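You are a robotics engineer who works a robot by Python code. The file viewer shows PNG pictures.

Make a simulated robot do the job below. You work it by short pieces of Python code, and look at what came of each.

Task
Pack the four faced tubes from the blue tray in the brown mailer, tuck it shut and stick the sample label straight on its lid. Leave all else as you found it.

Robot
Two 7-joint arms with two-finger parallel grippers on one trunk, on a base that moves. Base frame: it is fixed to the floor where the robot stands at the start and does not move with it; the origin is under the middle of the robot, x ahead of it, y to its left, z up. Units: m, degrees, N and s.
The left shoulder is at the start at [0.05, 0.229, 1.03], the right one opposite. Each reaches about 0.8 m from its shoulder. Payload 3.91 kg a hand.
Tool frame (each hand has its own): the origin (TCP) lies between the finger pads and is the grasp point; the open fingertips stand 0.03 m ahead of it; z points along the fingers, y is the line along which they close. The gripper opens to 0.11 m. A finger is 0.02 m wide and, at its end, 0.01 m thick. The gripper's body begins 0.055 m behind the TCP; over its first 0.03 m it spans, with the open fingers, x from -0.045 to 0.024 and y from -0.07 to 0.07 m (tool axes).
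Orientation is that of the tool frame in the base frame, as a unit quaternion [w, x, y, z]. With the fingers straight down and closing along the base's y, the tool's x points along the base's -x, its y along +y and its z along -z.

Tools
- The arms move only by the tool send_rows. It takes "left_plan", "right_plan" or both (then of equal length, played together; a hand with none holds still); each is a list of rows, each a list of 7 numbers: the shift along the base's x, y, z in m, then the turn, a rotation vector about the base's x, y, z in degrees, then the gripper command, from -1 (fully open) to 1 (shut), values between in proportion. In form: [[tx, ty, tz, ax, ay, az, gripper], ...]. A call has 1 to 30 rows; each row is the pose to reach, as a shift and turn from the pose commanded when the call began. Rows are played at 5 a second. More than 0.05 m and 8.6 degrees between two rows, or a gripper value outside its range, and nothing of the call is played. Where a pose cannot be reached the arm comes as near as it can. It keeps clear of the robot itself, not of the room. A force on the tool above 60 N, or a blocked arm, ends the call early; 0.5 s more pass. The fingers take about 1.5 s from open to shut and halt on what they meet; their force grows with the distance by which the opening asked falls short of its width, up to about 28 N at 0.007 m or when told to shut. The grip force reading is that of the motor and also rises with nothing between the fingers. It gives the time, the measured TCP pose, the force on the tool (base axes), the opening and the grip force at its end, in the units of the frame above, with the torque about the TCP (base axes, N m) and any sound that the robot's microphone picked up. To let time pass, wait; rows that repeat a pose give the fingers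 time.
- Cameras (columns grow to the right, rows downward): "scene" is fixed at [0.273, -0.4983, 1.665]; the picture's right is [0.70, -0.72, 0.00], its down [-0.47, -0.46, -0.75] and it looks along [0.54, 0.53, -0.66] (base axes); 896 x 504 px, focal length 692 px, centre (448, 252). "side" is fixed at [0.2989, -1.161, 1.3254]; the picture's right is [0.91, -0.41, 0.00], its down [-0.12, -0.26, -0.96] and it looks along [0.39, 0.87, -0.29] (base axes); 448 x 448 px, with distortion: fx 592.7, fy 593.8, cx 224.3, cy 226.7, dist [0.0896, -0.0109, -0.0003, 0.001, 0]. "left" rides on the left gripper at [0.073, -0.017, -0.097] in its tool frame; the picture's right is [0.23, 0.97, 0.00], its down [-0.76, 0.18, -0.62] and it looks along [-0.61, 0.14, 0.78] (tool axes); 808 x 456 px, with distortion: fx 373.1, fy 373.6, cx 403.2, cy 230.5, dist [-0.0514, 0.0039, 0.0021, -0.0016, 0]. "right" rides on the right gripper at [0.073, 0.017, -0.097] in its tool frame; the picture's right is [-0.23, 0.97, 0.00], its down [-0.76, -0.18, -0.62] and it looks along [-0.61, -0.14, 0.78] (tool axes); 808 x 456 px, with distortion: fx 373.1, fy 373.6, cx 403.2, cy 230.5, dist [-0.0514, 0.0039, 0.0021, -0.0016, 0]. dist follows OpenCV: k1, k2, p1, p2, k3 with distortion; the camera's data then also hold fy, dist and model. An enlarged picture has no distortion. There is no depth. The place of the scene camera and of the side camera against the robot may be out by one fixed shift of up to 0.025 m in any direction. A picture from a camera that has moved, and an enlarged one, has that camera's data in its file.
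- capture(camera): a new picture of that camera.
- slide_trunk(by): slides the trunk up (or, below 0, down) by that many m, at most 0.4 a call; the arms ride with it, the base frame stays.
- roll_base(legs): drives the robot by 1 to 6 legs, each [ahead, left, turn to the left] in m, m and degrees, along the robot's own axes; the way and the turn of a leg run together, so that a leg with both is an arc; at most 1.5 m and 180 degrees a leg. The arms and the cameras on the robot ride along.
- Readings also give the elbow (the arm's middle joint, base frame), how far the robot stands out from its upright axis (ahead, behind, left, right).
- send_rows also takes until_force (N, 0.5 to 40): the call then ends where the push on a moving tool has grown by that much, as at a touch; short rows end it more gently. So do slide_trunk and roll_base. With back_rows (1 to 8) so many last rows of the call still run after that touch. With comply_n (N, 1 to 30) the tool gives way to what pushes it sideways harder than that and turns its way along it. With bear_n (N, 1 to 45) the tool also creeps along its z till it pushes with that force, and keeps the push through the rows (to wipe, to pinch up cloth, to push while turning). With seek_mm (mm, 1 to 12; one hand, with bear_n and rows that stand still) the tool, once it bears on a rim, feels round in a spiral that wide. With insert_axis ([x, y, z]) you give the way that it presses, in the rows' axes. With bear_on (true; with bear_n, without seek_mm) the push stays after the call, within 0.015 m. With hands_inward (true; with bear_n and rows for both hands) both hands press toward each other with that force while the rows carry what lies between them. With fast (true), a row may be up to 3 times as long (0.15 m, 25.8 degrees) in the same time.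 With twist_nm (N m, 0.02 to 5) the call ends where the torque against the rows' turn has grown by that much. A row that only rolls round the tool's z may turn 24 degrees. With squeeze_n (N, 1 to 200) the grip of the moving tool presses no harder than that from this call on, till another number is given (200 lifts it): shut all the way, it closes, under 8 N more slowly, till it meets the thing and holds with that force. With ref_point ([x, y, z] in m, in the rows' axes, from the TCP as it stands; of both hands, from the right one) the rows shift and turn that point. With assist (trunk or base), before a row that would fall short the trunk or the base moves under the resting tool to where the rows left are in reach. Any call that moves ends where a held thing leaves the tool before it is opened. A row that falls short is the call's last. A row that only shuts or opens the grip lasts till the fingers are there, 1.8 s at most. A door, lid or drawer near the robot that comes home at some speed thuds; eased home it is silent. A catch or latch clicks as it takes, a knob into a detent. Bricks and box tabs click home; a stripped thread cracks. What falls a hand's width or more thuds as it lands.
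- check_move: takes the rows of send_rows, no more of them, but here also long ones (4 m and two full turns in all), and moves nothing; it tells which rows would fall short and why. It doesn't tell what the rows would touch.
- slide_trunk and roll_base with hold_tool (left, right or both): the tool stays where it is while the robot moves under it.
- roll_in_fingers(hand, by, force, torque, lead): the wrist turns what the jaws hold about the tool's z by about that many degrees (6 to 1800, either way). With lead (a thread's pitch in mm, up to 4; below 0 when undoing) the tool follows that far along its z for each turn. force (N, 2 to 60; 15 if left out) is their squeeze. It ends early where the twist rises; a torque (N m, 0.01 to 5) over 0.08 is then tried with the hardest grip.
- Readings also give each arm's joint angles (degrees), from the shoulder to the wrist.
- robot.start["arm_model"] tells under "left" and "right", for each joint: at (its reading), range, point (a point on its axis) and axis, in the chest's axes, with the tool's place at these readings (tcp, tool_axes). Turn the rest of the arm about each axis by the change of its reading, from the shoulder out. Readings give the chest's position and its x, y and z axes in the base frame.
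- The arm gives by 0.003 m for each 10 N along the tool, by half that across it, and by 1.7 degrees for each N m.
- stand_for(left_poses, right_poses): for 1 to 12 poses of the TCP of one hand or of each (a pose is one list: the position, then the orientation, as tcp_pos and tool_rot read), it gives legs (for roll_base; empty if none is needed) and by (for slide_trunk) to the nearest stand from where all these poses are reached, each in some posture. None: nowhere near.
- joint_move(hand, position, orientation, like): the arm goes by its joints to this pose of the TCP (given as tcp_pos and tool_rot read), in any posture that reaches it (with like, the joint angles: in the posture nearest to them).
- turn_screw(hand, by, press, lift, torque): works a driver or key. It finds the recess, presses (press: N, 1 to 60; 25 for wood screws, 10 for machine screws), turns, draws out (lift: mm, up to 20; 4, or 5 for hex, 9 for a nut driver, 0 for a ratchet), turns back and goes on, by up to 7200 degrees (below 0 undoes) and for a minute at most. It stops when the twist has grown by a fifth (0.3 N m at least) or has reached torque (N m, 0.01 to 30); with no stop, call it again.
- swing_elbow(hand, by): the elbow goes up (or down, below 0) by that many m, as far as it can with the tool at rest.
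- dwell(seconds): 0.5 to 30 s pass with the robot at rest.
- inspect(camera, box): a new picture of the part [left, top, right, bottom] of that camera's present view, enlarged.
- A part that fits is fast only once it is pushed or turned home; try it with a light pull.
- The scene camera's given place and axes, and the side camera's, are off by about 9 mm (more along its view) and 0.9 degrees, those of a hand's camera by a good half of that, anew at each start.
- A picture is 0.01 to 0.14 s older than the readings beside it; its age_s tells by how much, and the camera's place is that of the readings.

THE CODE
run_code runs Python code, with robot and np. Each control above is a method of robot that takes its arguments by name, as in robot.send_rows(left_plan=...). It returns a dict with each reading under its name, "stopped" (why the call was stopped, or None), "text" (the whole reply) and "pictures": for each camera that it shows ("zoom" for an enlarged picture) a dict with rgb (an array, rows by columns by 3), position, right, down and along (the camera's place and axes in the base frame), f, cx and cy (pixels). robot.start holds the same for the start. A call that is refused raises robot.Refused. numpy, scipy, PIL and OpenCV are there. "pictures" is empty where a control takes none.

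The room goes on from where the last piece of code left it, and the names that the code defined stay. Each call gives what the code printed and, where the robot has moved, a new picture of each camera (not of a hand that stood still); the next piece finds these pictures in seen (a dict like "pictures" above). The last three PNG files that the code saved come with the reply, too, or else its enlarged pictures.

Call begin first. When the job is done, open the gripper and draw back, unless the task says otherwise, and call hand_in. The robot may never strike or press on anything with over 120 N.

Request:
begin()

```text
The code runs in /workdir/runs/start0.
clock: 0.0
left_tcp_pos: [0.3977, 0.4354, 1.0312]
left_tool_rot: [0.0, 0.0, 1.0, 0.001]
left_force: [0.0, 0.0, -0.3]
left_wrist_torque: [0.01, -0.01, 0.01]
left_width: 0.1098
left_grip_force: 0.2
left_joint angles: [125.0, 73.1, -97.6, 93.4, 102.3, -115.2, 22.3]
left_elbow: [0.1408, 0.5165, 1.0919]
right_tcp_pos: [0.4167, 0.0247, 1.0204]
right_tool_rot: [0.001, 0.0, 1.0, 0.0]
right_force: [0.2, -0.1, 0.6]
right_wrist_torque: [0.05, -0.01, -0.02]
right_width: 0.1098
right_grip_force: 0.1
right_joint angles: [99.7, 5.9, -68.1, 83.7, -82.2, 113.6, -98.7]
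right_elbow: [0.3555, -0.2432, 1.0899]
trunk travel left (down, up): [-0.25, 0.253]
robot x, y, heading: [0.0002, -0.0018, 0.0]
stands out: [0.461, 0.295, 0.578, 0.307]
chest position: [-0.001, 0.001, 1.0289]
chest axes: [[1.0, 0.0, 0.0], [0.0, 1.0, 0.0], [0.0, 0.0, 1.0]]
at 0 s; pictures: scene, right, left, side
```

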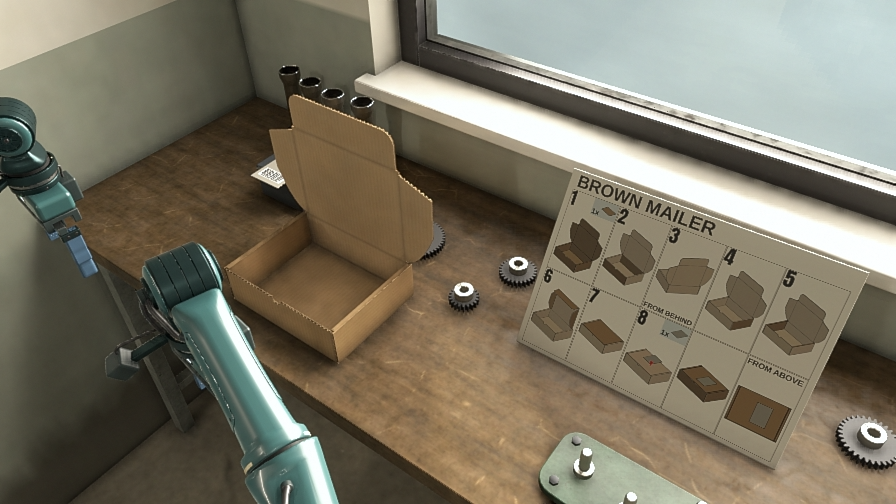

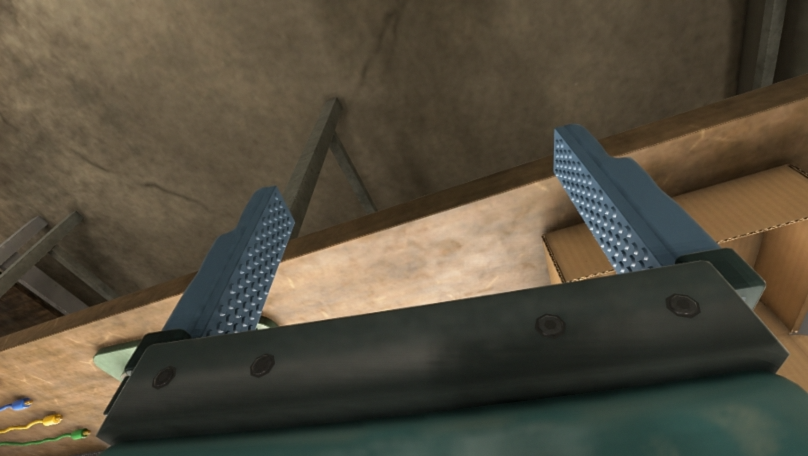

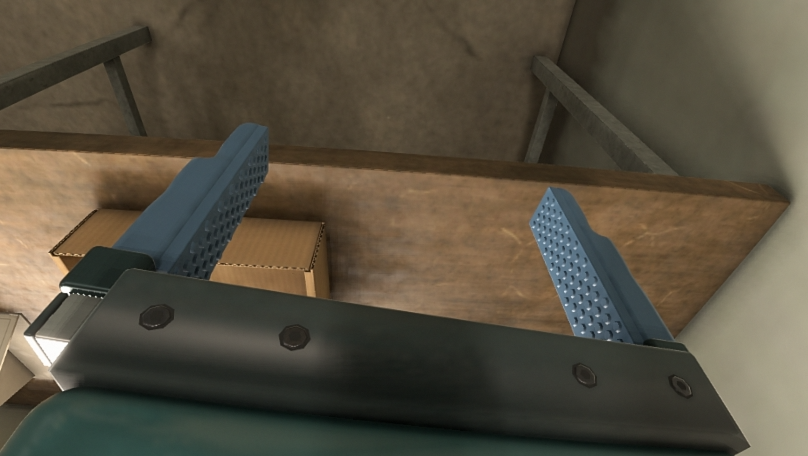

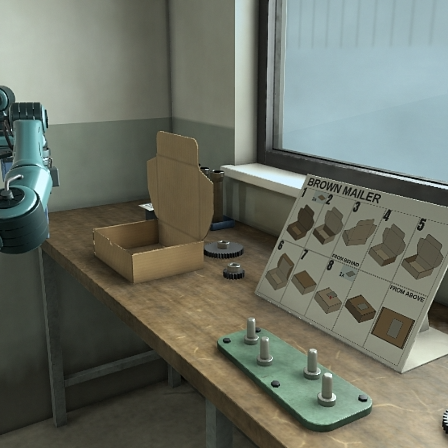

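```python
from PIL import Image
def save(p,name):
    Image.fromarray(p['rgb']).save(name)
print(robot.start.keys())
print(robot.start['arm_model'])
r=robot.inspect(camera='scene',box=[510,160,700,330]); save(r['pictures']['zoom'],'a.png')
r=robot.inspect(camera='scene',box=[660,220,880,470]); save(r['pictures']['zoom'],'b.png')
r=robot.inspect(camera='scene',box=[520,270,730,430]); save(r['pictures']['zoom'],'c.png')
print({k:v for k,v in r['pictures']['zoom'].items() if k!='rgb'}, r['pictures']['zoom']['rgb'].shape)
```

```text
dict_keys(['stopped', 'text', 'clock', 'left_tcp_pos', 'left_tool_rot', 'left_force', 'left_wrist_torque', 'left_width', 'left_grip_force', 'left_joint angles', 'left_elbow', 'right_tcp_pos', 'right_tool_rot', 'right_force', 'right_wrist_torque', 'right_width', 'right_grip_force', 'right_joint angles', 'right_elbow', 'trunk travel left (down, up)', 'robot x, y, heading', 'stands out', 'chest position', 'chest axes', 'pictures', 'arm_model'])
{'left': {'at': [125.02, 73.12, -97.61, 93.39, 102.26, -115.17, 22.35], 'range': [[-66.0, 170.0], [-23.0, 147.0], [-147.0, 147.0], [2.0, 144.0], [-164.0, 164.0], [-115.0, 115.0], [-172.0, 172.0]], 'point': [[0.05, 0.1646, 0.0], [0.05, 0.229, 0.0], [0.0721, 0.318, 0.0155], [0.1408, 0.5199, 0.0604], [0.2269, 0.5056, 0.105], [0.3977, 0.4355, 0.1918], [0.3977, 0.4355, 0.1368]], 'axis': [[0.0, -1.0, 0.0], [-0.5738, 0.0, 0.819], [-0.2378, -0.9569, -0.1666], [0.465, 0.0384, -0.8845], [-0.8372, 0.3438, -0.4253], [-0.38, -0.925, 0.0002], [0.0, 0.0002, 1.0]], 'slides': [False, False, False, False, False, False, False], 'tcp': [0.3977, 0.4355, 0.0018], 'tool_axes': [[-1.0, -0.0003, 0.0], [-0.0003, 1.0, -0.0002], [0.0, -0.0002, -1.0]]}, 'right': {'at': [99.7, 5.94, -68.11, 83.7, -82.19, 113.57, -98.73], 'range': [[-66.0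, 170.0], [-23.0, 147.0], [-147.0, 147.0], [2.0, 144.0], [-164.0, 164.0], [-115.0, 115.0], [-172.0, 172.0]], 'point': [[0.05, -0.1646, 0.0], [0.05, -0.229, 0.0], [0.1412, -0.2386, 0.0156], [0.3546, -0.2426, 0.0596], [0.3873, -0.1597, 0.1005], [0.4157, 0.0251, 0.1821], [0.4157, 0.0251, 0.1271]], 'axis': [[0.0, -1.0, 0.0], [0.1685, 0.0, -0.9857], [0.9804, -0.1035, 0.1676], [-0.1944, -0.3709, 0.9081], [0.1392, 0.906, 0.3998], [-0.9884, 0.1519, 0.0], [0.0, -0.0001, -1.0]], 'slides': [False, False, False, False, False, False, False], 'tcp': [0.4157, 0.0251, -0.0079], 'tool_axes': [[-1.0, 0.0001, 0.0], [0.0001, 1.0, -0.0001], [0.0, -0.0001, -1.0]]}}
{'position': array([ 0.273 , -0.4983,  1.665 ]), 'right': array([ 0.6976, -0.7165,  0.    ]), 'down': array([-0.4713, -0.4589, -0.7532]), 'along': array([ 0.5396,  0.5254, -0.6578]), 'f': 2180.9, 'cx': -109.5, 'cy': -56.7, 'age_s': 0.063} (504, 896, 3)
at 0 s; pictures: a.png, b.png, c.png
```

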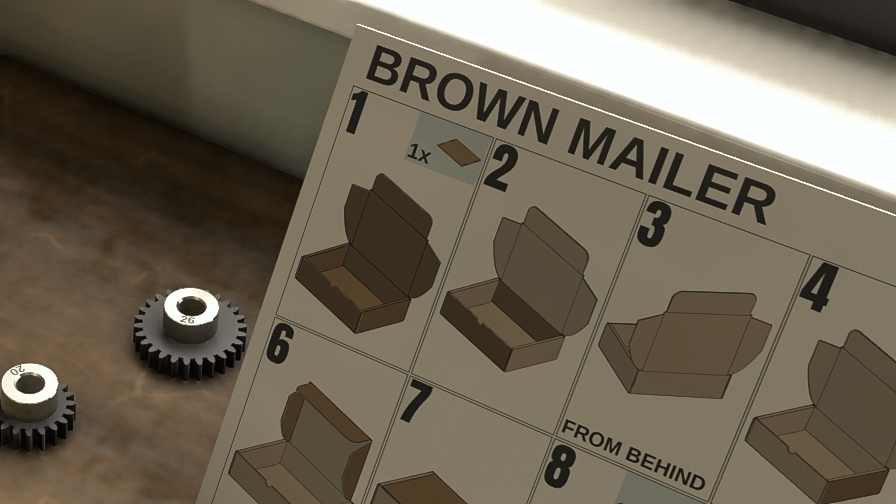

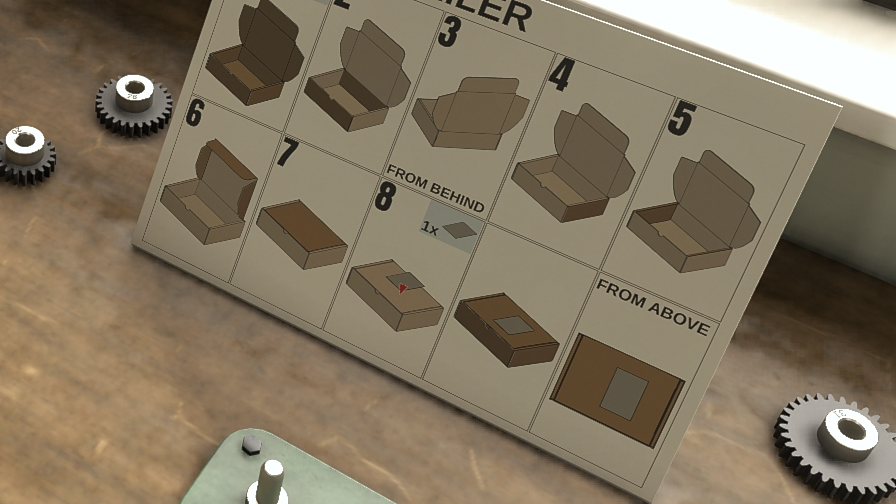

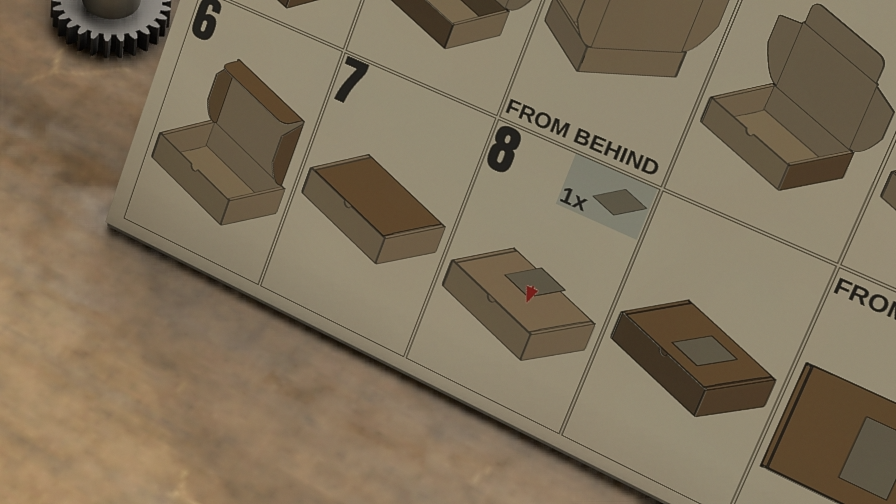

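```python
r=robot.inspect(camera='scene',box=[200,50,460,370]); save(r['pictures']['zoom'],'a.png')
r=robot.inspect(camera='scene',box=[230,55,400,225]); save(r['pictures']['zoom'],'b.png')
r=robot.inspect(camera='side',box=[80,120,260,300]); save(r['pictures']['zoom'],'c.png')
```

```text
at 0 s; pictures: a.png, b.png, c.png
```

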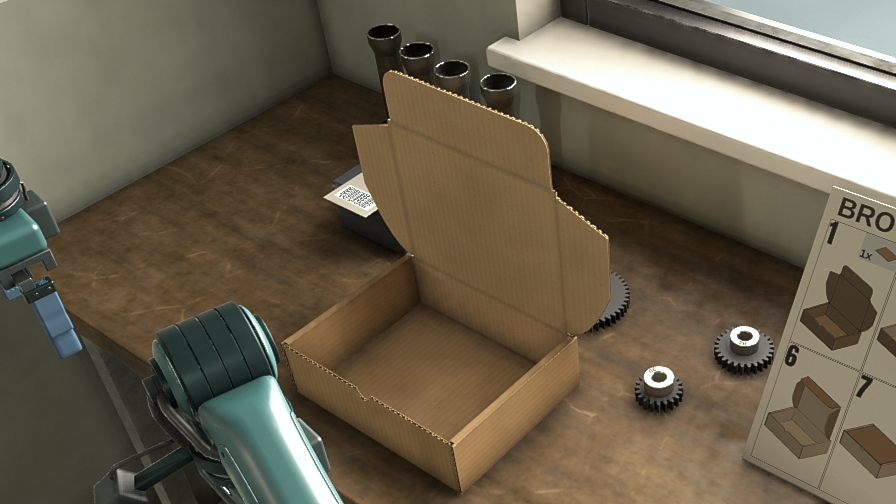

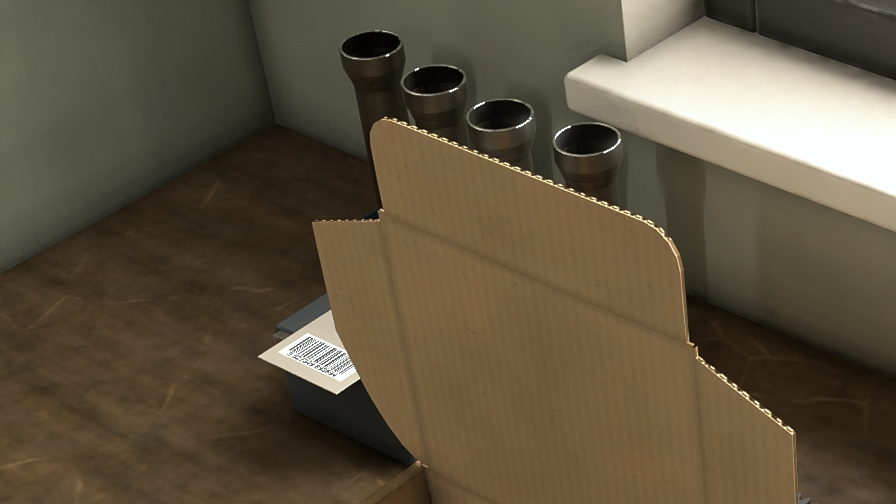

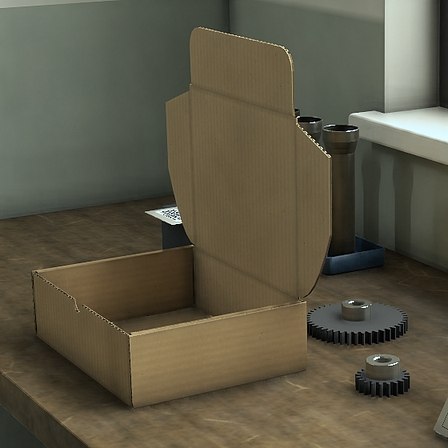

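```python
import cv2, time
from scipy.spatial.transform import Rotation as Rot
np.set_printoptions(precision=4,suppress=True,linewidth=150)
def ray(p,u,v):
    f=p['f']; fy=p.get('fy',f)
    if 'dist' in p and p['dist'] is not None:
        K=np.array([[f,0,p['cx']],[0,fy,p['cy']],[0,0,1.]])
        x,y=cv2.undistortPoints(np.array([[[u,v]]],float),K,np.array(p['dist'],float))[0,0]
    else:
        x=(u-p['cx'])/f; y=(v-p['cy'])/fy
    d=np.array(p['right'])*x+np.array(p['down'])*y+np.array(p['along'])
    return np.array(p['position'],float),d/np.linalg.norm(d)
def proj(p,P):
    P=np.atleast_2d(np.array(P,float))-np.array(p['position'])
    C=np.stack([P@np.array(p['right']),P@np.array(p['down']),P@np.array(p['along'])],1)
    f=p['f']; fy=p.get('fy',f)
    K=np.array([[f,0,p['cx']],[0,fy,p['cy']],[0,0,1.]])
    d=np.array(p['dist'],float) if 'dist' in p and p['dist'] is not None else np.zeros(5)
    return cv2.projectPoints(C,np.zeros(3),np.zeros(3),K,d)[0][:,0,:]
def onz(p,u,v,z):
    o,d=ray(p,u,v); return o+d*(z-o[2])/d[2]
def onplane(p,u,v,n,c):
    o,d=ray(p,u,v); n=np.array(n,float); return o+d*(np.dot(n,c)-n@o)/(n@d)
def tri(*obs):
    A=np.zeros((3,3));b=np.zeros(3);rs=[]
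    for p,u,v in obs:
        o,d=ray(p,u,v); M=np.eye(3)-np.outer(d,d); A+=M;b+=M@o; rs.append((o,M))
    X=np.linalg.solve(A,b)
    return X,[round(float(np.linalg.norm(M@(X-o))),4) for o,M in rs]
S0=robot.start['pictures']
print({k:v for k,v in S0['side'].items() if k!='rgb'})
print({k:v for k,v in S0['left'].items() if k!='rgb'})
zs=robot.inspect(camera='scene',box=[200,50,460,370])['pictures']['zoom']
zd=robot.inspect(camera='side',box=[80,120,260,300])['pictures']['zoom']
for n,a,b in [('FR bottom',(461,490),(134,407)),('FR top',(453,446),(131,335)),('FL top',(284,344),(33,271)),('BR top',(576,337),(306,301)),('BR bot',(579,385),(306,370)),('BL top',(412,255),(193,246)),('lid top L',(388,124),(190,88)),('lid top R',(554,191),(298,118)),('flapR',(608,237),(331,157)),('flapL',(353,125),(167,100)),('label corner',(324,198),(145,211)),('tube4',(498,82),(341,128))]:
    print(n,tri((zs,*a),(zd,*b)))
```

```text
{'position': array([ 0.2989, -1.161 ,  1.3254]), 'right': array([ 0.9122, -0.4098,  0.    ]), 'down': array([-0.1173, -0.2612, -0.9581]), 'along': array([ 0.3926,  0.874 , -0.2863]), 'f': 592.7, 'cx': 224.3, 'cy': 226.7, 'fy': 593.8, 'dist': array([ 0.0896, -0.0109, -0.0003,  0.001 ,  0.    ]), 'model': 'radial', 'age_s': 0.082}
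{'position': array([0.3248, 0.4169, 1.1293]), 'right': array([-0.2277,  0.9737, -0.001 ]), 'down': array([0.762 , 0.1788, 0.6223]), 'along': array([ 0.6062,  0.1409, -0.7827]), 'f': 373.1, 'cx': 403.2, 'cy': 230.5, 'fy': 373.6, 'dist': array([-0.0514,  0.0039,  0.0021, -0.0016,  0.    ]), 'model': 'radial', 'age_s': 0.075}
FR bottom (array([0.6577, 0.1376, 0.7909]), [0.0133, 0.0133])
FR top (array([0.655 , 0.1321, 0.8658]), [0.0117, 0.0117])
FL top (array([0.618 , 0.3779, 0.8662]), [0.0139, 0.0139])
BR top (array([0.845 , 0.1588, 0.868 ]), [0.0127, 0.0127])
BR bot (array([0.8453, 0.1591, 0.7937]), [0.0137, 0.0137])
BL top (array([0.8069, 0.4021, 0.8678]), [0.0148, 0.0148])
lid top L (array([0.8053, 0.3981, 1.0498]), [0.0119, 0.0119])
lid top R (array([0.8435, 0.1767, 1.052 ]), [0.0105, 0.0105])
flapR (array([0.8511, 0.1107, 1.0257]), [0.0112, 0.0112])
flapL (array([0.7966, 0.4571, 1.0273]), [0.0123, 0.0123])
label corner (array([0.8008, 0.5757, 0.8683]), [0.0145, 0.0145])
tube4 (array([1.0311, 0.4951, 0.9707]), [0.0142, 0.0142])
at 0 s; pictures: 008_zoom.png, 009_zoom.png
```

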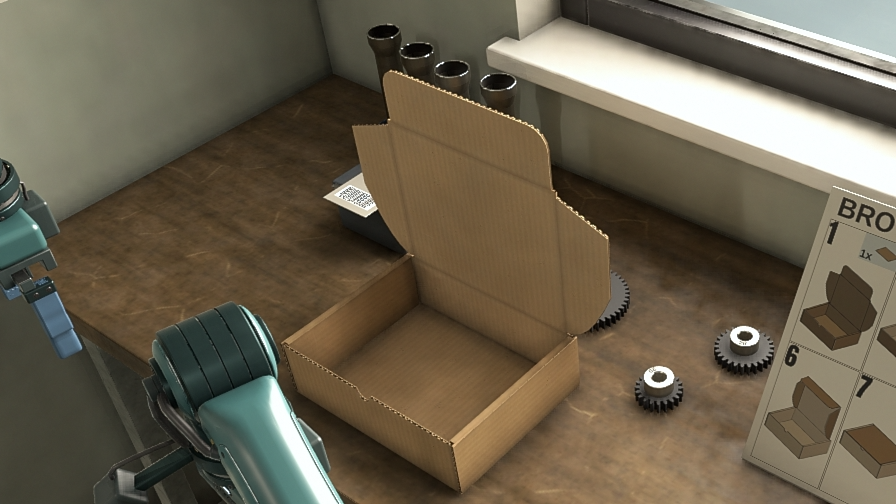

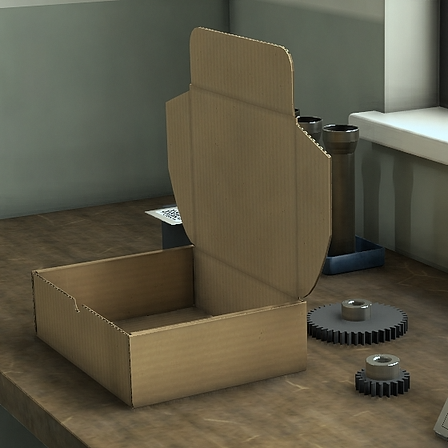

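```python
sc=S0['scene']
for n,uv in [('edge1',(85,245)),('edge2',(300,385)),('edge3',(480,500)),('corner back',(256,97)),('left wall',(85,193)),('back wall',(540,218))]:
    print(n,onz(sc,*uv,0.78))
def q2R(q): return Rot.from_quat([q[1],q[2],q[3],q[0]])
def R2q(R):
    q=R.as_quat(); return [float(q[3]),float(q[0]),float(q[1]),float(q[2])]
ST={'r':robot.start}
CMD={}; GR={'left':-1.0,'right':-1.0}
def sync(r,hands=('left','right')):
    ST['r']=r
    for h in hands:
        CMD[h]=(np.array(r[h+'_tcp_pos'],float),q2R(r[h+'_tool_rot']))
sync(robot.start)
r=robot.slide_trunk(by=0.22); sync(r); print(r['text'])
```

```text
edge1 [0.5162 0.7345 0.78  ]
edge2 [0.6038 0.1528 0.78  ]
edge3 [ 0.6575 -0.1854  0.78  ]
corner back [1.0901 0.9975 0.78  ]
left wall [0.5921 0.9033 0.78  ]
back wall [1.2074 0.1471 0.78  ]
clock: 3.5
left_tcp_pos: [0.3974, 0.4357, 1.2518]
left_tool_rot: [0.0, 0.0, 1.0, 0.001]
left_force: [-0.3, 0.8, -0.1]
left_wrist_torque: [0.02, -0.01, 0.01]
left_width: 0.1098
left_grip_force: 0.1
left_joint angles: [125.2, 72.9, -97.5, 93.1, 102.3, -115.5, 22.3]
left_elbow: [0.1396, 0.518, 1.3035]
right_tcp_pos: [0.4163, 0.0241, 1.2414]
right_tool_rot: [0.001, 0.0, 1.0, 0.0]
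right_force: [0.5, 0.1, 0.2]
right_wrist_torque: [0.0, 0.01, -0.02]
right_width: 0.1098
right_grip_force: 0.0
right_joint angles: [99.9, 5.9, -68.0, 83.5, -82.1, 113.8, -98.8]
right_elbow: [0.3552, -0.2383, 1.3095]
trunk travel left (down, up): [-0.47, 0.033]
robot x, y, heading: [0.0002, -0.0018, 0.0]
stands out: [0.461, 0.295, 0.578, 0.307]
chest position: [-0.0001, -0.0006, 1.2466]
chest axes: [[1.0, 0.0, -0.0001], [0.0, 1.0, 0.0], [0.0001, 0.0, 1.0]]
at 4 s; pictures: scene, right, left, side
```

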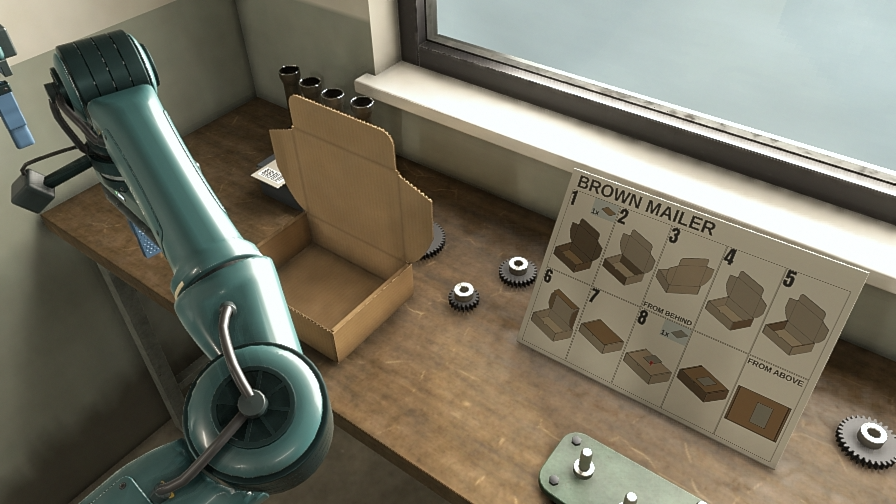

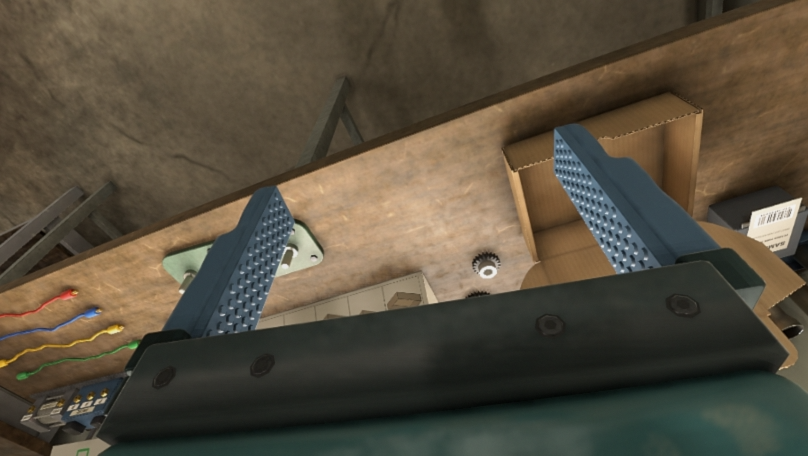

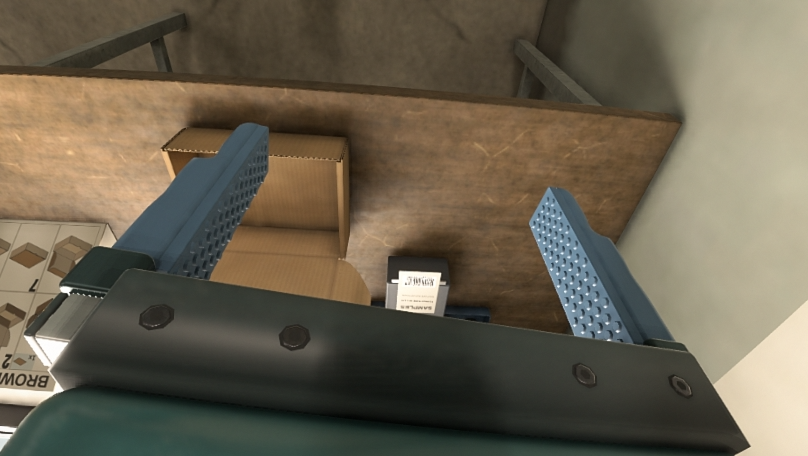

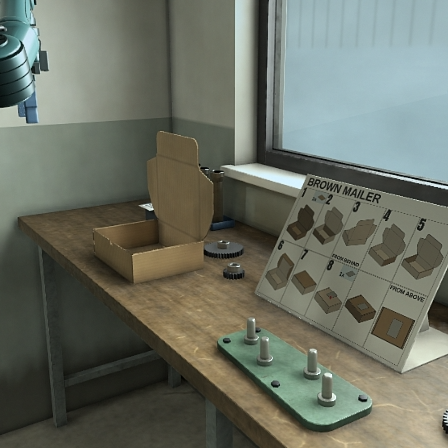

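```python
V1=dict(seen)
def brief(r,hands=('left','right')):
    s='t=%.1f stopped=%s'%(r['clock'],r['stopped'])
    for h in hands:
        s+='\n %s pos %s rot %s F %s w %.4f gf %.1f'%(h,np.array(r[h+'_tcp_pos']),np.array(r[h+'_tool_rot']),np.array(r[h+'_force']),r[h+'_width'],r[h+'_grip_force'])
    known=('clock','left_','right_','trunk travel','robot x','stands out','chest ')
    ex=[l for l in r['text'].split('\n') if not l.startswith(known)]
    if ex: s+='\n '+' | '.join(ex)
    print(s)
def Rax(z,y):
    z=np.array(z,float);z/=np.linalg.norm(z); y=np.array(y,float); y-=z*(y@z); y/=np.linalg.norm(y)
    return Rot.from_matrix(np.stack([np.cross(y,z),y,z],1))
DOWN=Rax([0,0,-1],[0,1,0])
def Rz(a): return Rot.from_euler('z',a,degrees=True)
def Ry(a): return Rot.from_euler('y',a,degrees=True)
def Rx(a): return Rot.from_euler('x',a,degrees=True)
def interp(p0,R0,wps,step=0.03,astep=7,nmin=1):
    out=[]
    for p1,R1 in wps:
        p1=p0 if p1 is None else np.array(p1,float); R1=R0 if R1 is None else R1
        rv=(R1*R0.inv()).as_rotvec()
        n=int(max(nmin,np.ceil(np.linalg.norm(p1-p0)/step),np.ceil(np.degrees(np.linalg.norm(rv))/astep)))
        for i in range(1,n+1):
            out.append((p0+(p1-p0)*i/n,Rot.from_rotvec(rv*i/n)*R0))
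        p0,R0=p1,R1
    return out
def rows_of(h,poses,g):
    p0,R0=CMD[h]
    return [[*map(float,p-p0),*map(float,(R*R0.inv()).as_rotvec(degrees=True)),float(g)] for p,R in poses]
def play(plans,quiet=False,**kw):
    # plans: hand -> list of poses
    n=max(len(v) for v in plans.values())
    plans={h:v+[v[-1]]*(n-len(v)) for h,v in plans.items()}
    i=0
    while i<n:
        j=min(n,i+30)
        # keep the total turn of a call under 170 deg
        for h,v in plans.items():
            for k in range(i,j):
                if (v[k][1]*CMD[h][1].inv()).magnitude()>np.radians(170): j=k;break
        r=robot.send_rows(**{h+'_plan':rows_of(h,v[i:j],GR[h]) for h,v in plans.items()},**kw)
        ST['r']=r
        if r['stopped']:
            sync(r,list(plans)); break
        bad=False
        for h,v in plans.items():
            CMD[h]=v[j-1]
            e=np.linalg.norm(np.array(r[h+'_tcp_pos'])-v[j-1][0]); ea=np.degrees((q2R(r[h+'_tool_rot'])*v[j-1][1].inv()).magnitude())
            if e>0.008 or ea>4: print('  off target',h,round(e,4),round(ea,1)); bad=True
        if bad or 'bear_n' in kw or 'comply_n' in kw: sync(r,list(plans))
        if bad: break
        i=j
    if not quiet: brief(r,list(plans))
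    return r
def go(h,p=None,R=None,step=0.03,astep=7,hold=0,via=(),**kw):
    ps=interp(*CMD[h],list(via)+[(p,R)],step,astep)
    return play({h:ps+[ps[-1]]*hold},**kw)
def grip(h,g=None,w=None,n=2,**kw):
    GR[h]=g if g is not None else 1-2*w/0.11
    return play({h:[CMD[h]]*n},**kw)
def chk(h,wps):
    ps=[(CMD[h][0] if p is None else np.array(p,float),CMD[h][1] if R is None else R) for p,R in wps]
    r=robot.check_move(**{h+'_plan':rows_of(h,ps,GR[h])}); print(r['text']); return r
def cap(c):
    return robot.capture(camera=c)['pictures'][c]
def zoom(c,box,name=None):
    p=robot.inspect(camera=c,box=list(map(int,box)))['pictures']['zoom']
    if name: save(p,name)
    return p
Rl=Rz(9)*Ry(-25)*DOWN
chk('left',[([0.66,0.55,1.22],Rl)])
r=go('left',[0.66,0.55,1.22],Rl)
```

```text
left hand would fall short: row 1 (row 1: the arm is stretched; short by 0.022 m and 2.0 degrees; no clear posture reaches the last pose from here; it does with the base 0.1 m ahead and 0.0 to the left; it does with the tool turned by [22.0, -18.0, 9.0] degrees about the base axes; with assist the robot looks for a place from which the rows are in reach)
  off target left 0.0277 2.4
t=6.2 stopped=None
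 left pos [0.6345 0.5392 1.2215] rot [ 0.196 -0.071  0.978  0.014] F [-0.1  0.4 -0.6] w 0.1098 gf 0.0
 left hand out of reach, approached as far as the arm can: row 10 (row 10: the arm is stretched; short by 0.028 m and 2.0 degrees) | left joints allow a turn about the tool's z of: [150.0, -190.0]
at 6 s; pictures: scene, left, side
```

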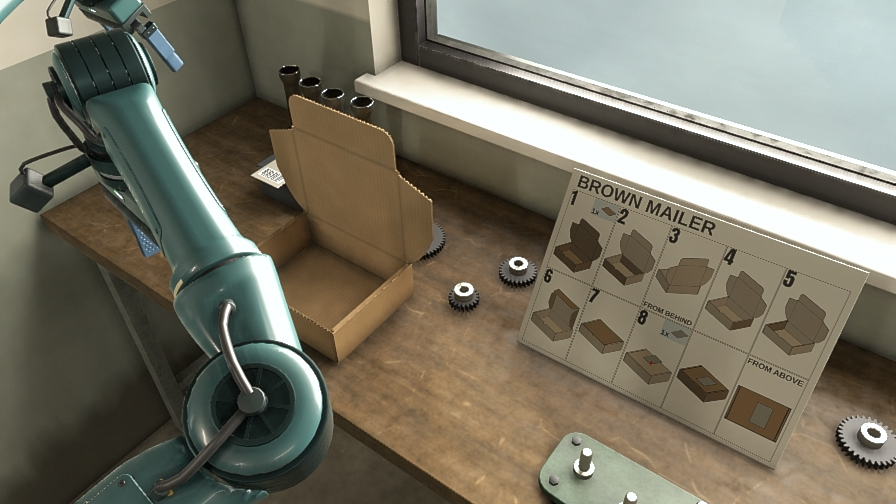

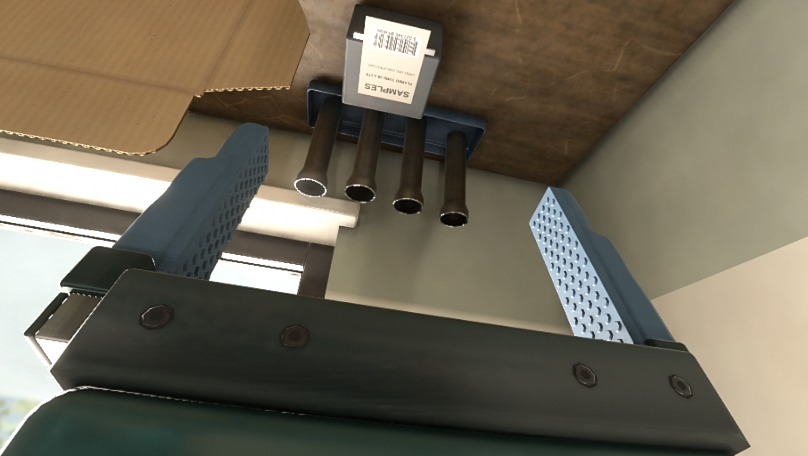

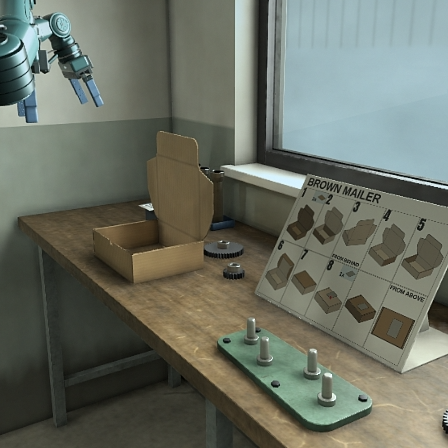

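```python
V2=dict(seen)
z2=zoom('left',[270,0,520,240],'a.png')
z2b=zoom('left',[320,0,470,125],'b.png')
for n,a,b in [('t1',(311,187),(362,102)),('t2',(360,194),(333,94)),('t3',(407,206),(310,82)),('t4',(454,219),(289,70))]:
    print(n,tri((V2['left'],*a),(sc,*b)))
print(tri((V1['left'],399,271),(V2['left'],366,16)),tri((V1['left'],441,273),(V2['left'],431,31)))
print('box FL top',tri((V1['left'],343,157),(S0['left'],313,268),(V1['right'],703,112)))
print('box FR top',tri((V1['left'],162,149),(S0['left'],50,253),(V1['right'],503,150)))
print('box FL bot',tri((V1['left'],349,138),(S0['left'],326,223),(V1['right'],670,93)))
print('box FR bot',tri((V1['left'],185,128),(S0['left'],97,210)))
print(ST['r']['text'])
```

```text
t1 (array([1.0523, 0.5098, 0.9564]), [0.0108, 0.0108])
t2 (array([1.0384, 0.5866, 0.9523]), [0.0096, 0.0096])
t3 (array([1.0406, 0.6689, 0.9489]), [0.0099, 0.0099])
t4 (array([1.0526, 0.7633, 0.94  ]), [0.0098, 0.0098])
(array([0.79  , 0.5177, 0.8692]), [0.0009, 0.0009]) (array([0.7769, 0.5929, 0.8697]), [0.0005, 0.0005])
box FL top (array([0.5942, 0.3898, 0.867 ]), [0.0061, 0.0011, 0.0065])
box FR top (array([0.6234, 0.1314, 0.8632]), [0.0089, 0.0104, 0.0191])
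box FL bot (array([0.5978, 0.3904, 0.7895]), [0.0039, 0.001, 0.0041])
box FR bot (array([0.6265, 0.1387, 0.8019]), [0.0004, 0.0004])
clock: 6.2
left_tcp_pos: [0.6345, 0.5392, 1.2215]
left_tool_rot: [0.196, -0.071, 0.978, 0.014]
left_force: [-0.1, 0.4, -0.6]
left_wrist_torque: [-0.01, -0.04, -0.02]
left_width: 0.1098
left_grip_force: 0.0
left_joint angles: [106.6, 34.0, -97.2, 9.4, 96.8, -82.2, -16.9]
left_elbow: [0.3054, 0.3881, 1.3244]
left hand out of reach, approached as far as the arm can: row 10 (row 10: the arm is stretched; short by 0.028 m and 2.0 degrees)
right_tcp_pos: [0.4154, 0.0256, 1.2409]
right_tool_rot: [0.001, 0.0, 1.0, 0.0]
right_force: [-0.3, 0.2, -0.2]
right_wrist_torque: [0.0, 0.01, 0.04]
right_width: 0.1098
right_grip_force: 0.0
right_joint angles: [99.6, 6.0, -68.1, 83.8, -82.3, 113.5, -98.7]
right_elbow: [0.3521, -0.2454, 1.3096]
left joints allow a turn about the tool's z of: [150.0, -190.0]
trunk travel left (down, up): [-0.47, 0.033]
robot x, y, heading: [0.0002, -0.0018, 0.0]
stands out: [0.664, 0.295, 0.61, 0.307]
chest position: [0.0001, -0.0002, 1.251]
chest axes: [[1.0, 0.0, -0.0002], [0.0, 1.0, 0.0002], [0.0002, -0.0002, 1.0]]
at 6 s; pictures: a.png, b.png
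```

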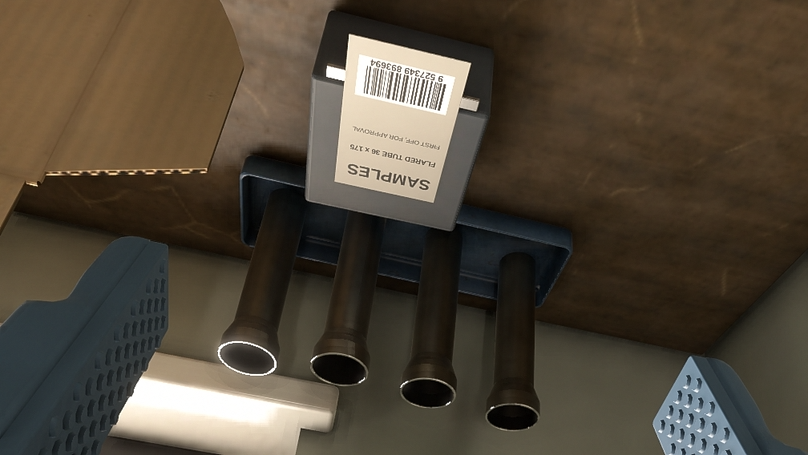

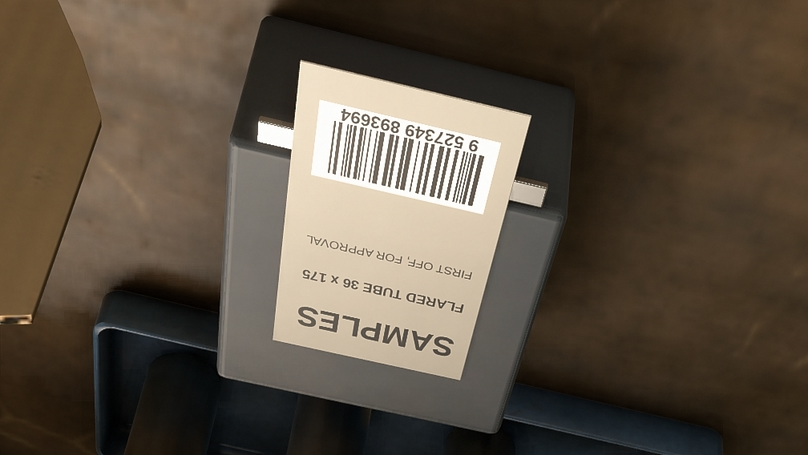

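```python
r=go('left',[0.45,0.42,1.22],Rz(9)*DOWN)
for a in (150,-150):
    chk('right',[([0.40,-0.15,1.2],Rz(a/2)*DOWN),([0.40,-0.25,1.15],Rz(a)*DOWN)])
```

```text
t=8.6 stopped=None
 left pos [0.4525 0.4214 1.2216] rot [ 0.001 -0.076  0.997  0.   ] F [-0.3 -0.7  0.3] w 0.1098 gf 0.0
 left joints allow a turn about the tool's z of: [200.0, -140.0]
right hand would fall short: row 1, 2 (row 1: joint 6, 7 at its end (1 is at the shoulder); short by 0.016 m and 7.0 degrees; another posture of the arm reaches the last pose; with assist the robot looks for a place from which the rows are in reach)
every row is in reach
at 9 s; pictures: scene, left, side
```

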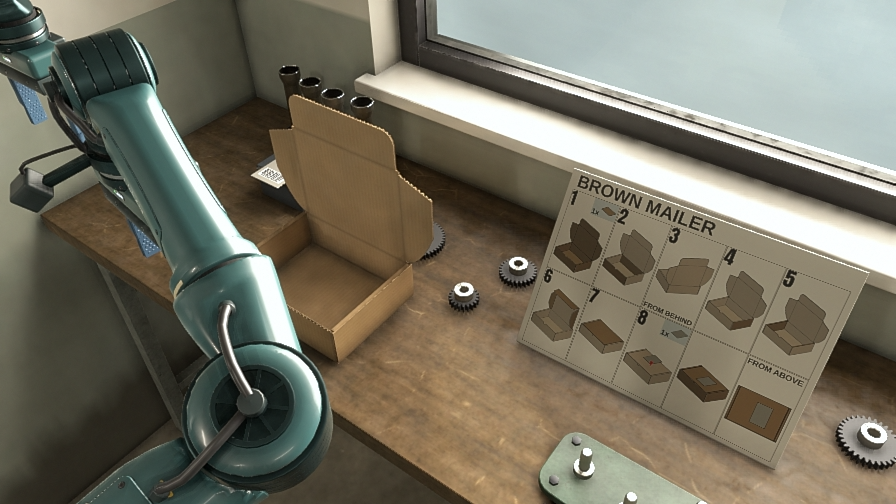

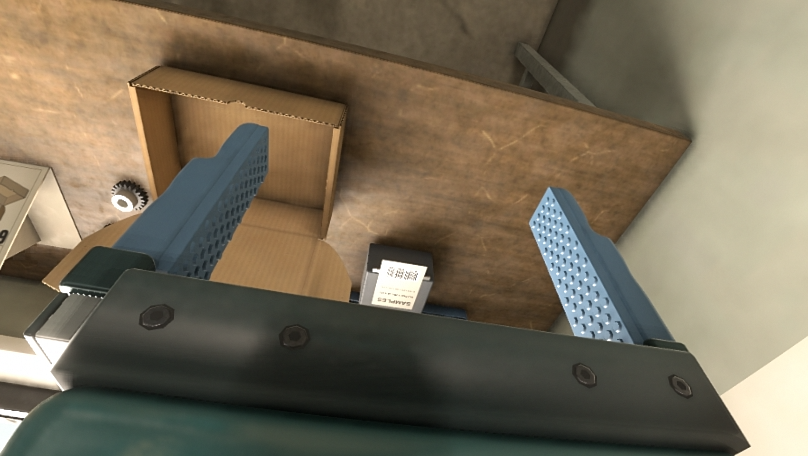

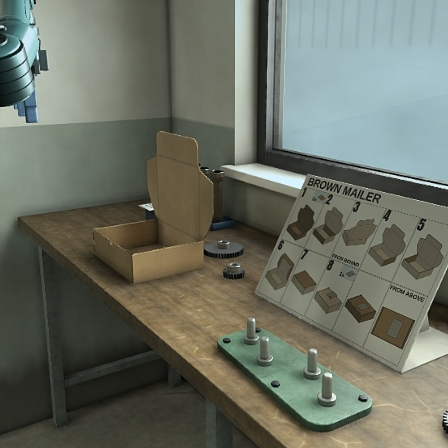

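```python
V3=dict(seen)
r=go('right',[0.40,-0.25,1.15],Rz(-150)*DOWN,via=[([0.40,-0.15,1.2],Rz(-75)*DOWN)])
```

```text
t=13.5 stopped=None
 right pos [ 0.3988 -0.2484  1.1498] rot [-0.003  0.967  0.256  0.   ] F [ 0.6 -0.3 -0.5] w 0.1098 gf 0.1
 right joints allow a turn about the tool's z of: [150.0, -200.0]
at 13 s; pictures: scene, right, side
```

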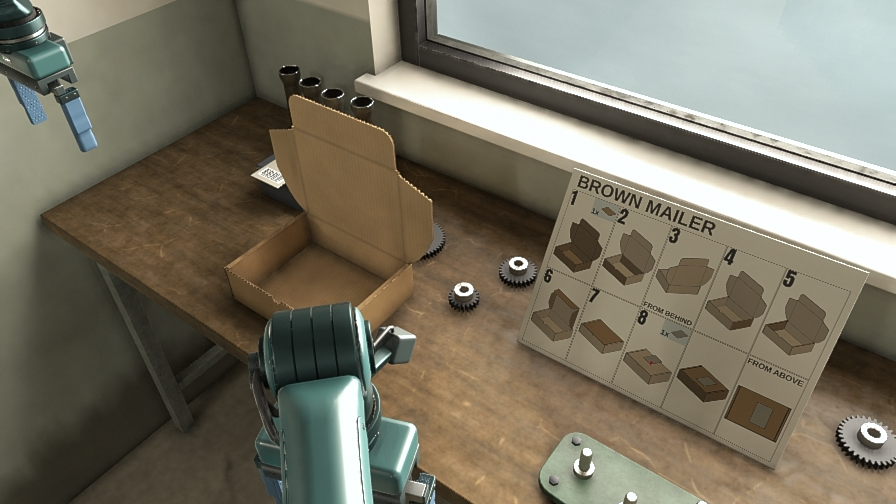

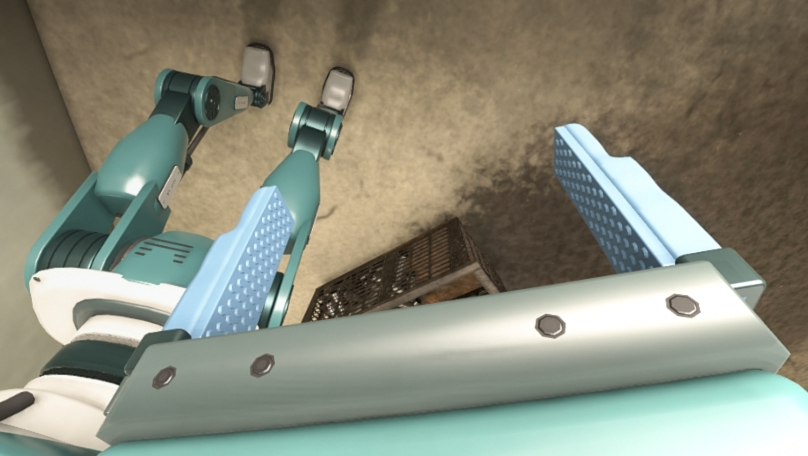

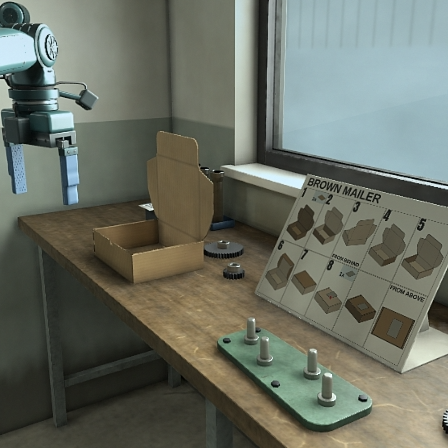

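```python
V4=dict(seen); p=V4['right']
print('toes',onz(p,258,43,0.03),onz(p,343,67,0.03),'heels',onz(p,258,105,0.03))
print('crate',onz(p,458,216,0),onz(p,315,290,0))
print('knees',onplane(p,178,70,[0,1,0],[0,0.1,0]),onplane(p,318,105,[0,1,0],[0,-0.1,0]))
print('pelvis',onplane(p,100,268,[0,1,0],[0,0,0]),onplane(p,160,235,[0,1,0],[0,0,0]),onplane(p,70,340,[0,1,0],[0,0,0]))
print('table corner',tri((V1['left'],682,122),(V3['left'],691,141),(S0['left'],790,202)))
print('leg foot',tri((V1['left'],520,41),(V3['left'],522,44),(S0['left'],537,57)), onz(V1['left'],520,41,0),onz(V1['left'],183,14,0),onz(V1['right'],343,76,0))
for uv in [(0,73),(300,93),(682,122)]: print(onz(V1['left'],*uv,0.795))
print('box FL top',tri((V1['left'],343,157),(S0['left'],313,268),(V3['left'],339,126)))
print('box FR top',tri((V1['left'],162,149),(S0['left'],50,253),(V3['left'],128,83)))
print('box FL bot',tri((V1['left'],349,138),(S0['left'],326,223),(V3['left'],346,105)))
print('box FR bot',tri((V1['left'],185,128),(S0['left'],97,210),(V3['left'],162,65)))
```

```text
toes [0.109  0.1262 0.03  ] [ 0.1103 -0.1359  0.03  ] heels [-0.0878  0.1137  0.03  ]
crate [-0.3461 -0.7048  0.    ] [-0.9675 -0.1991  0.    ]
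knees [0.1898 0.1    0.5797] [ 0.0369 -0.1     0.1985]
pelvis [0.1256 0.     0.9785] [0.0743 0.     0.8641] [0.0862 0.     1.0407]
table corner (array([0.4401, 0.9017, 0.7931]), [0.0008, 0.0009, 0.0016])
leg foot (array([ 0.4965,  0.8683, -0.0368]), [0.0033, 0.0038, 0.0048]) [0.4936 0.8594 0.    ] [ 0.657  -0.2354  0.    ] [ 0.6638 -0.2472  0.    ]
[ 0.5954 -0.1361  0.795 ]
[0.5356 0.3106 0.795 ]
[0.439  0.9004 0.795 ]
box FL top (array([0.5883, 0.3898, 0.8713]), [0.0032, 0.0008, 0.0025])
box FR top (array([0.6292, 0.1363, 0.8712]), [0.001, 0.0003, 0.0009])
box FL bot (array([0.5902, 0.3902, 0.798 ]), [0.0017, 0.0004, 0.0014])
box FR bot (array([0.6247, 0.141 , 0.8043]), [0.0013, 0.0001, 0.0013])
at 13 s; pictures: none, as the robot has not moved
```

```python
TH=8.6; RT=Rz(TH)
def T(u,v,z): return RT.apply([u,v,z])
def U(p): return RT.inv().apply(np.array(p,float))
r=go('right',[0.33,-0.28,1.24],Rz(-60)*DOWN)
r=go('left',[0.38,0.33,1.25],DOWN)
t=T(0.33,0.17,0)
r=robot.roll_base(legs=[[0,0,TH],[0,0.17,0],[0.33,0,0]]); sync(r); print(r['text'])
print(U([*r['robot x, y, heading'][:2],0]))
```

```text
t=16.4 stopped=None
 right pos [ 0.3291 -0.2777  1.2414] rot [0.001 0.5   0.866 0.003] F [0.1 0.4 0.1] w 0.1098 gf 0.0
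 right joints allow a turn about the tool's z of: [240.0, -110.0]
t=17.7 stopped=None
 left pos [0.3801 0.3305 1.2506] rot [ 0.003 -0.001  1.     0.001] F [-0.3  0.   0.6] w 0.1098 gf 0.1
 left joints allow a turn about the tool's z of: [210.0, -130.0]
clock: 22.5
left_tcp_pos: [0.6169, 0.6047, 1.2516]
left_tool_rot: [0.002, -0.079, 0.997, 0.0]
left_force: [0.0, -0.7, 0.0]
left_wrist_torque: [-0.01, -0.04, -0.03]
left_width: 0.1098
left_grip_force: 0.0
left_joint angles: [122.0, 67.3, -92.6, 107.2, 110.7, -111.5, 43.8]
left_elbow: [0.3796, 0.7467, 1.3249]
right_tcp_pos: [0.6598, -0.003, 1.2412]
right_tool_rot: [-0.001, 0.433, 0.901, 0.003]
right_force: [-0.2, -0.6, -0.1]
right_wrist_torque: [0.0, 0.02, 0.03]
right_width: 0.1098
right_grip_force: 0.0
right_joint angles: [117.3, 67.5, -83.4, 121.0, -63.4, 110.7, -60.7]
right_elbow: [0.5373, -0.2573, 1.3138]
trunk travel left (down, up): [-0.471, 0.032]
robot x, y, heading: [0.29, 0.2187, 8.7]
stands out: [0.429, 0.295, 0.57, 0.571]
chest position: [0.2918, 0.2188, 1.2503]
chest axes: [[0.9879, 0.1553, -0.0002], [-0.1553, 0.9879, 0.0], [0.0003, 0.0, 1.0]]
[0.3194 0.1729 0.    ]
at 23 s; pictures: scene, right, left, side
```

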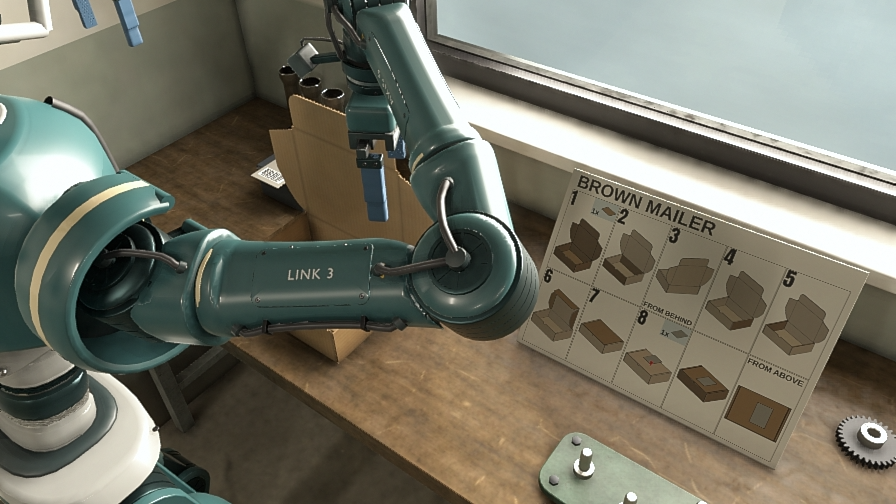

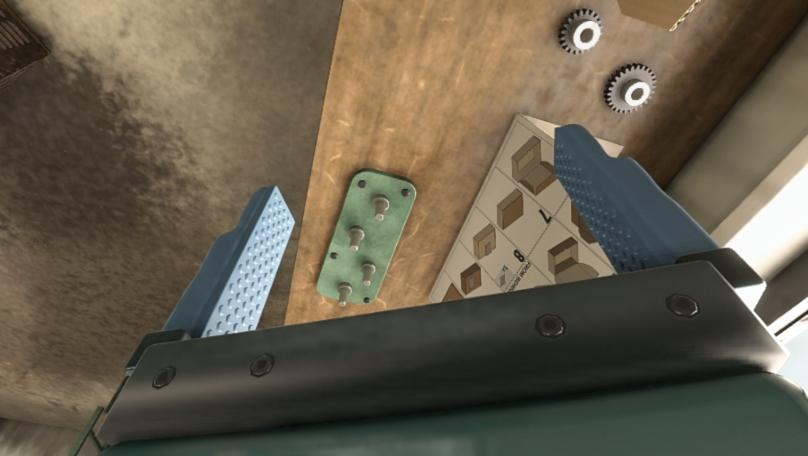

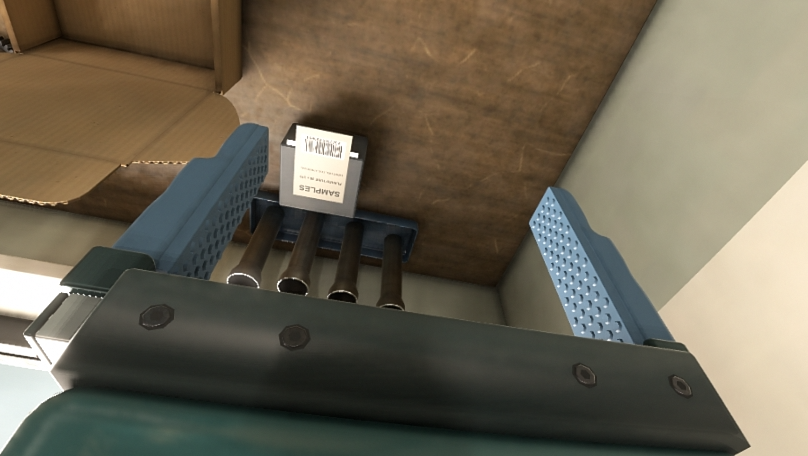

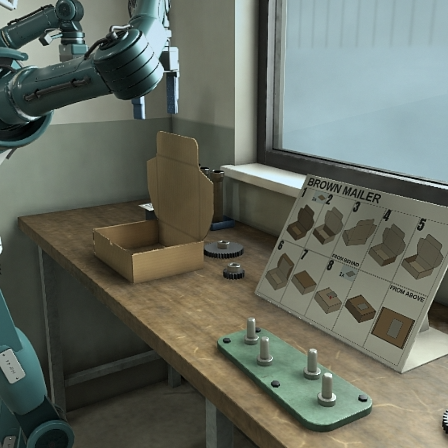

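```python
VL=[V1['left'],V2['left'],V3['left'],seen['left']]
def O(yaw=0,pitch=0,roll=0):
    # pitch>0: fingers lean forward from straight down; yaw about vertical; roll about tool z first
    return RT*Rz(yaw)*Ry(-pitch)*Rz(roll)*DOWN
def goU(h,u,R=None,via=(),**kw):
    return go(h,None if u is None else T(*u),R,via=[(None if a is None else T(*a),b) for a,b in via],**kw)
def chkU(h,wps): return chk(h,[(None if a is None else T(*a),b) for a,b in wps])
def st(h):
    r=ST['r']; R=(RT.inv()*q2R(r[h+'_tool_rot'])).as_matrix()
    print(h,'U',U(r[h+'_tcp_pos']),'z',R[:,2].round(3),'y',R[:,1].round(3),'F',U(r[h+'_force']).round(1),'Tq',U(r[h+'_wrist_torque']).round(2),'w',r[h+'_width'],'gf',r[h+'_grip_force'],'elbow',U(r[h+'_elbow']).round(3),'q',r[h+'_joint angles'])
def brief(r,hands=('left','right')):
    known=('clock','left_','right_','trunk travel','robot x','stands out','chest ','left joints allow','right joints allow')
    ex=[l for l in r['text'].split('\n') if not l.startswith(known)]
    print('t=%.1f'%r['clock'],'stopped=',r['stopped'],' | '.join(ex))
    for h in hands: st(h)
goU('left',(0.90,0.47,1.16),O(0,5),hold=2); p=cap('left'); VL.append(p); save(p,'a.png')
goU('left',(0.70,0.30,1.2),O(0,-5),via=[((0.80,0.42,1.22),None)],hold=2); p=cap('left'); VL.append(p); save(p,'b.png')
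goU('left',(0.66,0.17,1.08),O(0,-12),hold=2); p=cap('left'); VL.append(p)
```

```text
t=24.9 stopped= None 
left U [0.8993 0.4674 1.1593] z [ 0.086  0.004 -0.996] y [-0.002  1.     0.003] F [-0.2 -0.5  0.3] Tq [-0.02  0.03 -0.05] w 0.1098 gf 0.0 elbow [0.61  0.59  1.313] q [105.3, 40.3, -98.3, 68.9, 97.7, -91.5, 27.8]
t=27.5 stopped= None 
left U [0.696  0.2991 1.2003] z [-0.086 -0.002 -0.996] y [-0.     1.    -0.002] F [-0.3  0.6  0.3] Tq [-0.01 -0.01  0.  ] w 0.1098 gf 0.1 elbow [0.604 0.576 1.352] q [113.6, 37.9, -91.9, 109.8, 116.6, -96.9, 72.8]
t=29.5 stopped= None 
left U [0.6597 0.171  1.0776] z [-0.21  -0.004 -0.978] y [-0.001  1.    -0.004] F [-0.4 -0.1 -0.2] Tq [-0.03 -0.05 -0.02] w 0.1098 gf 0.0 elbow [0.67  0.464 1.307] q [101.3, 15.2, -99.6, 105.2, 111.1, -81.4, 86.1]
at 29 s; pictures: scene, left, side, a.png, b.png
```

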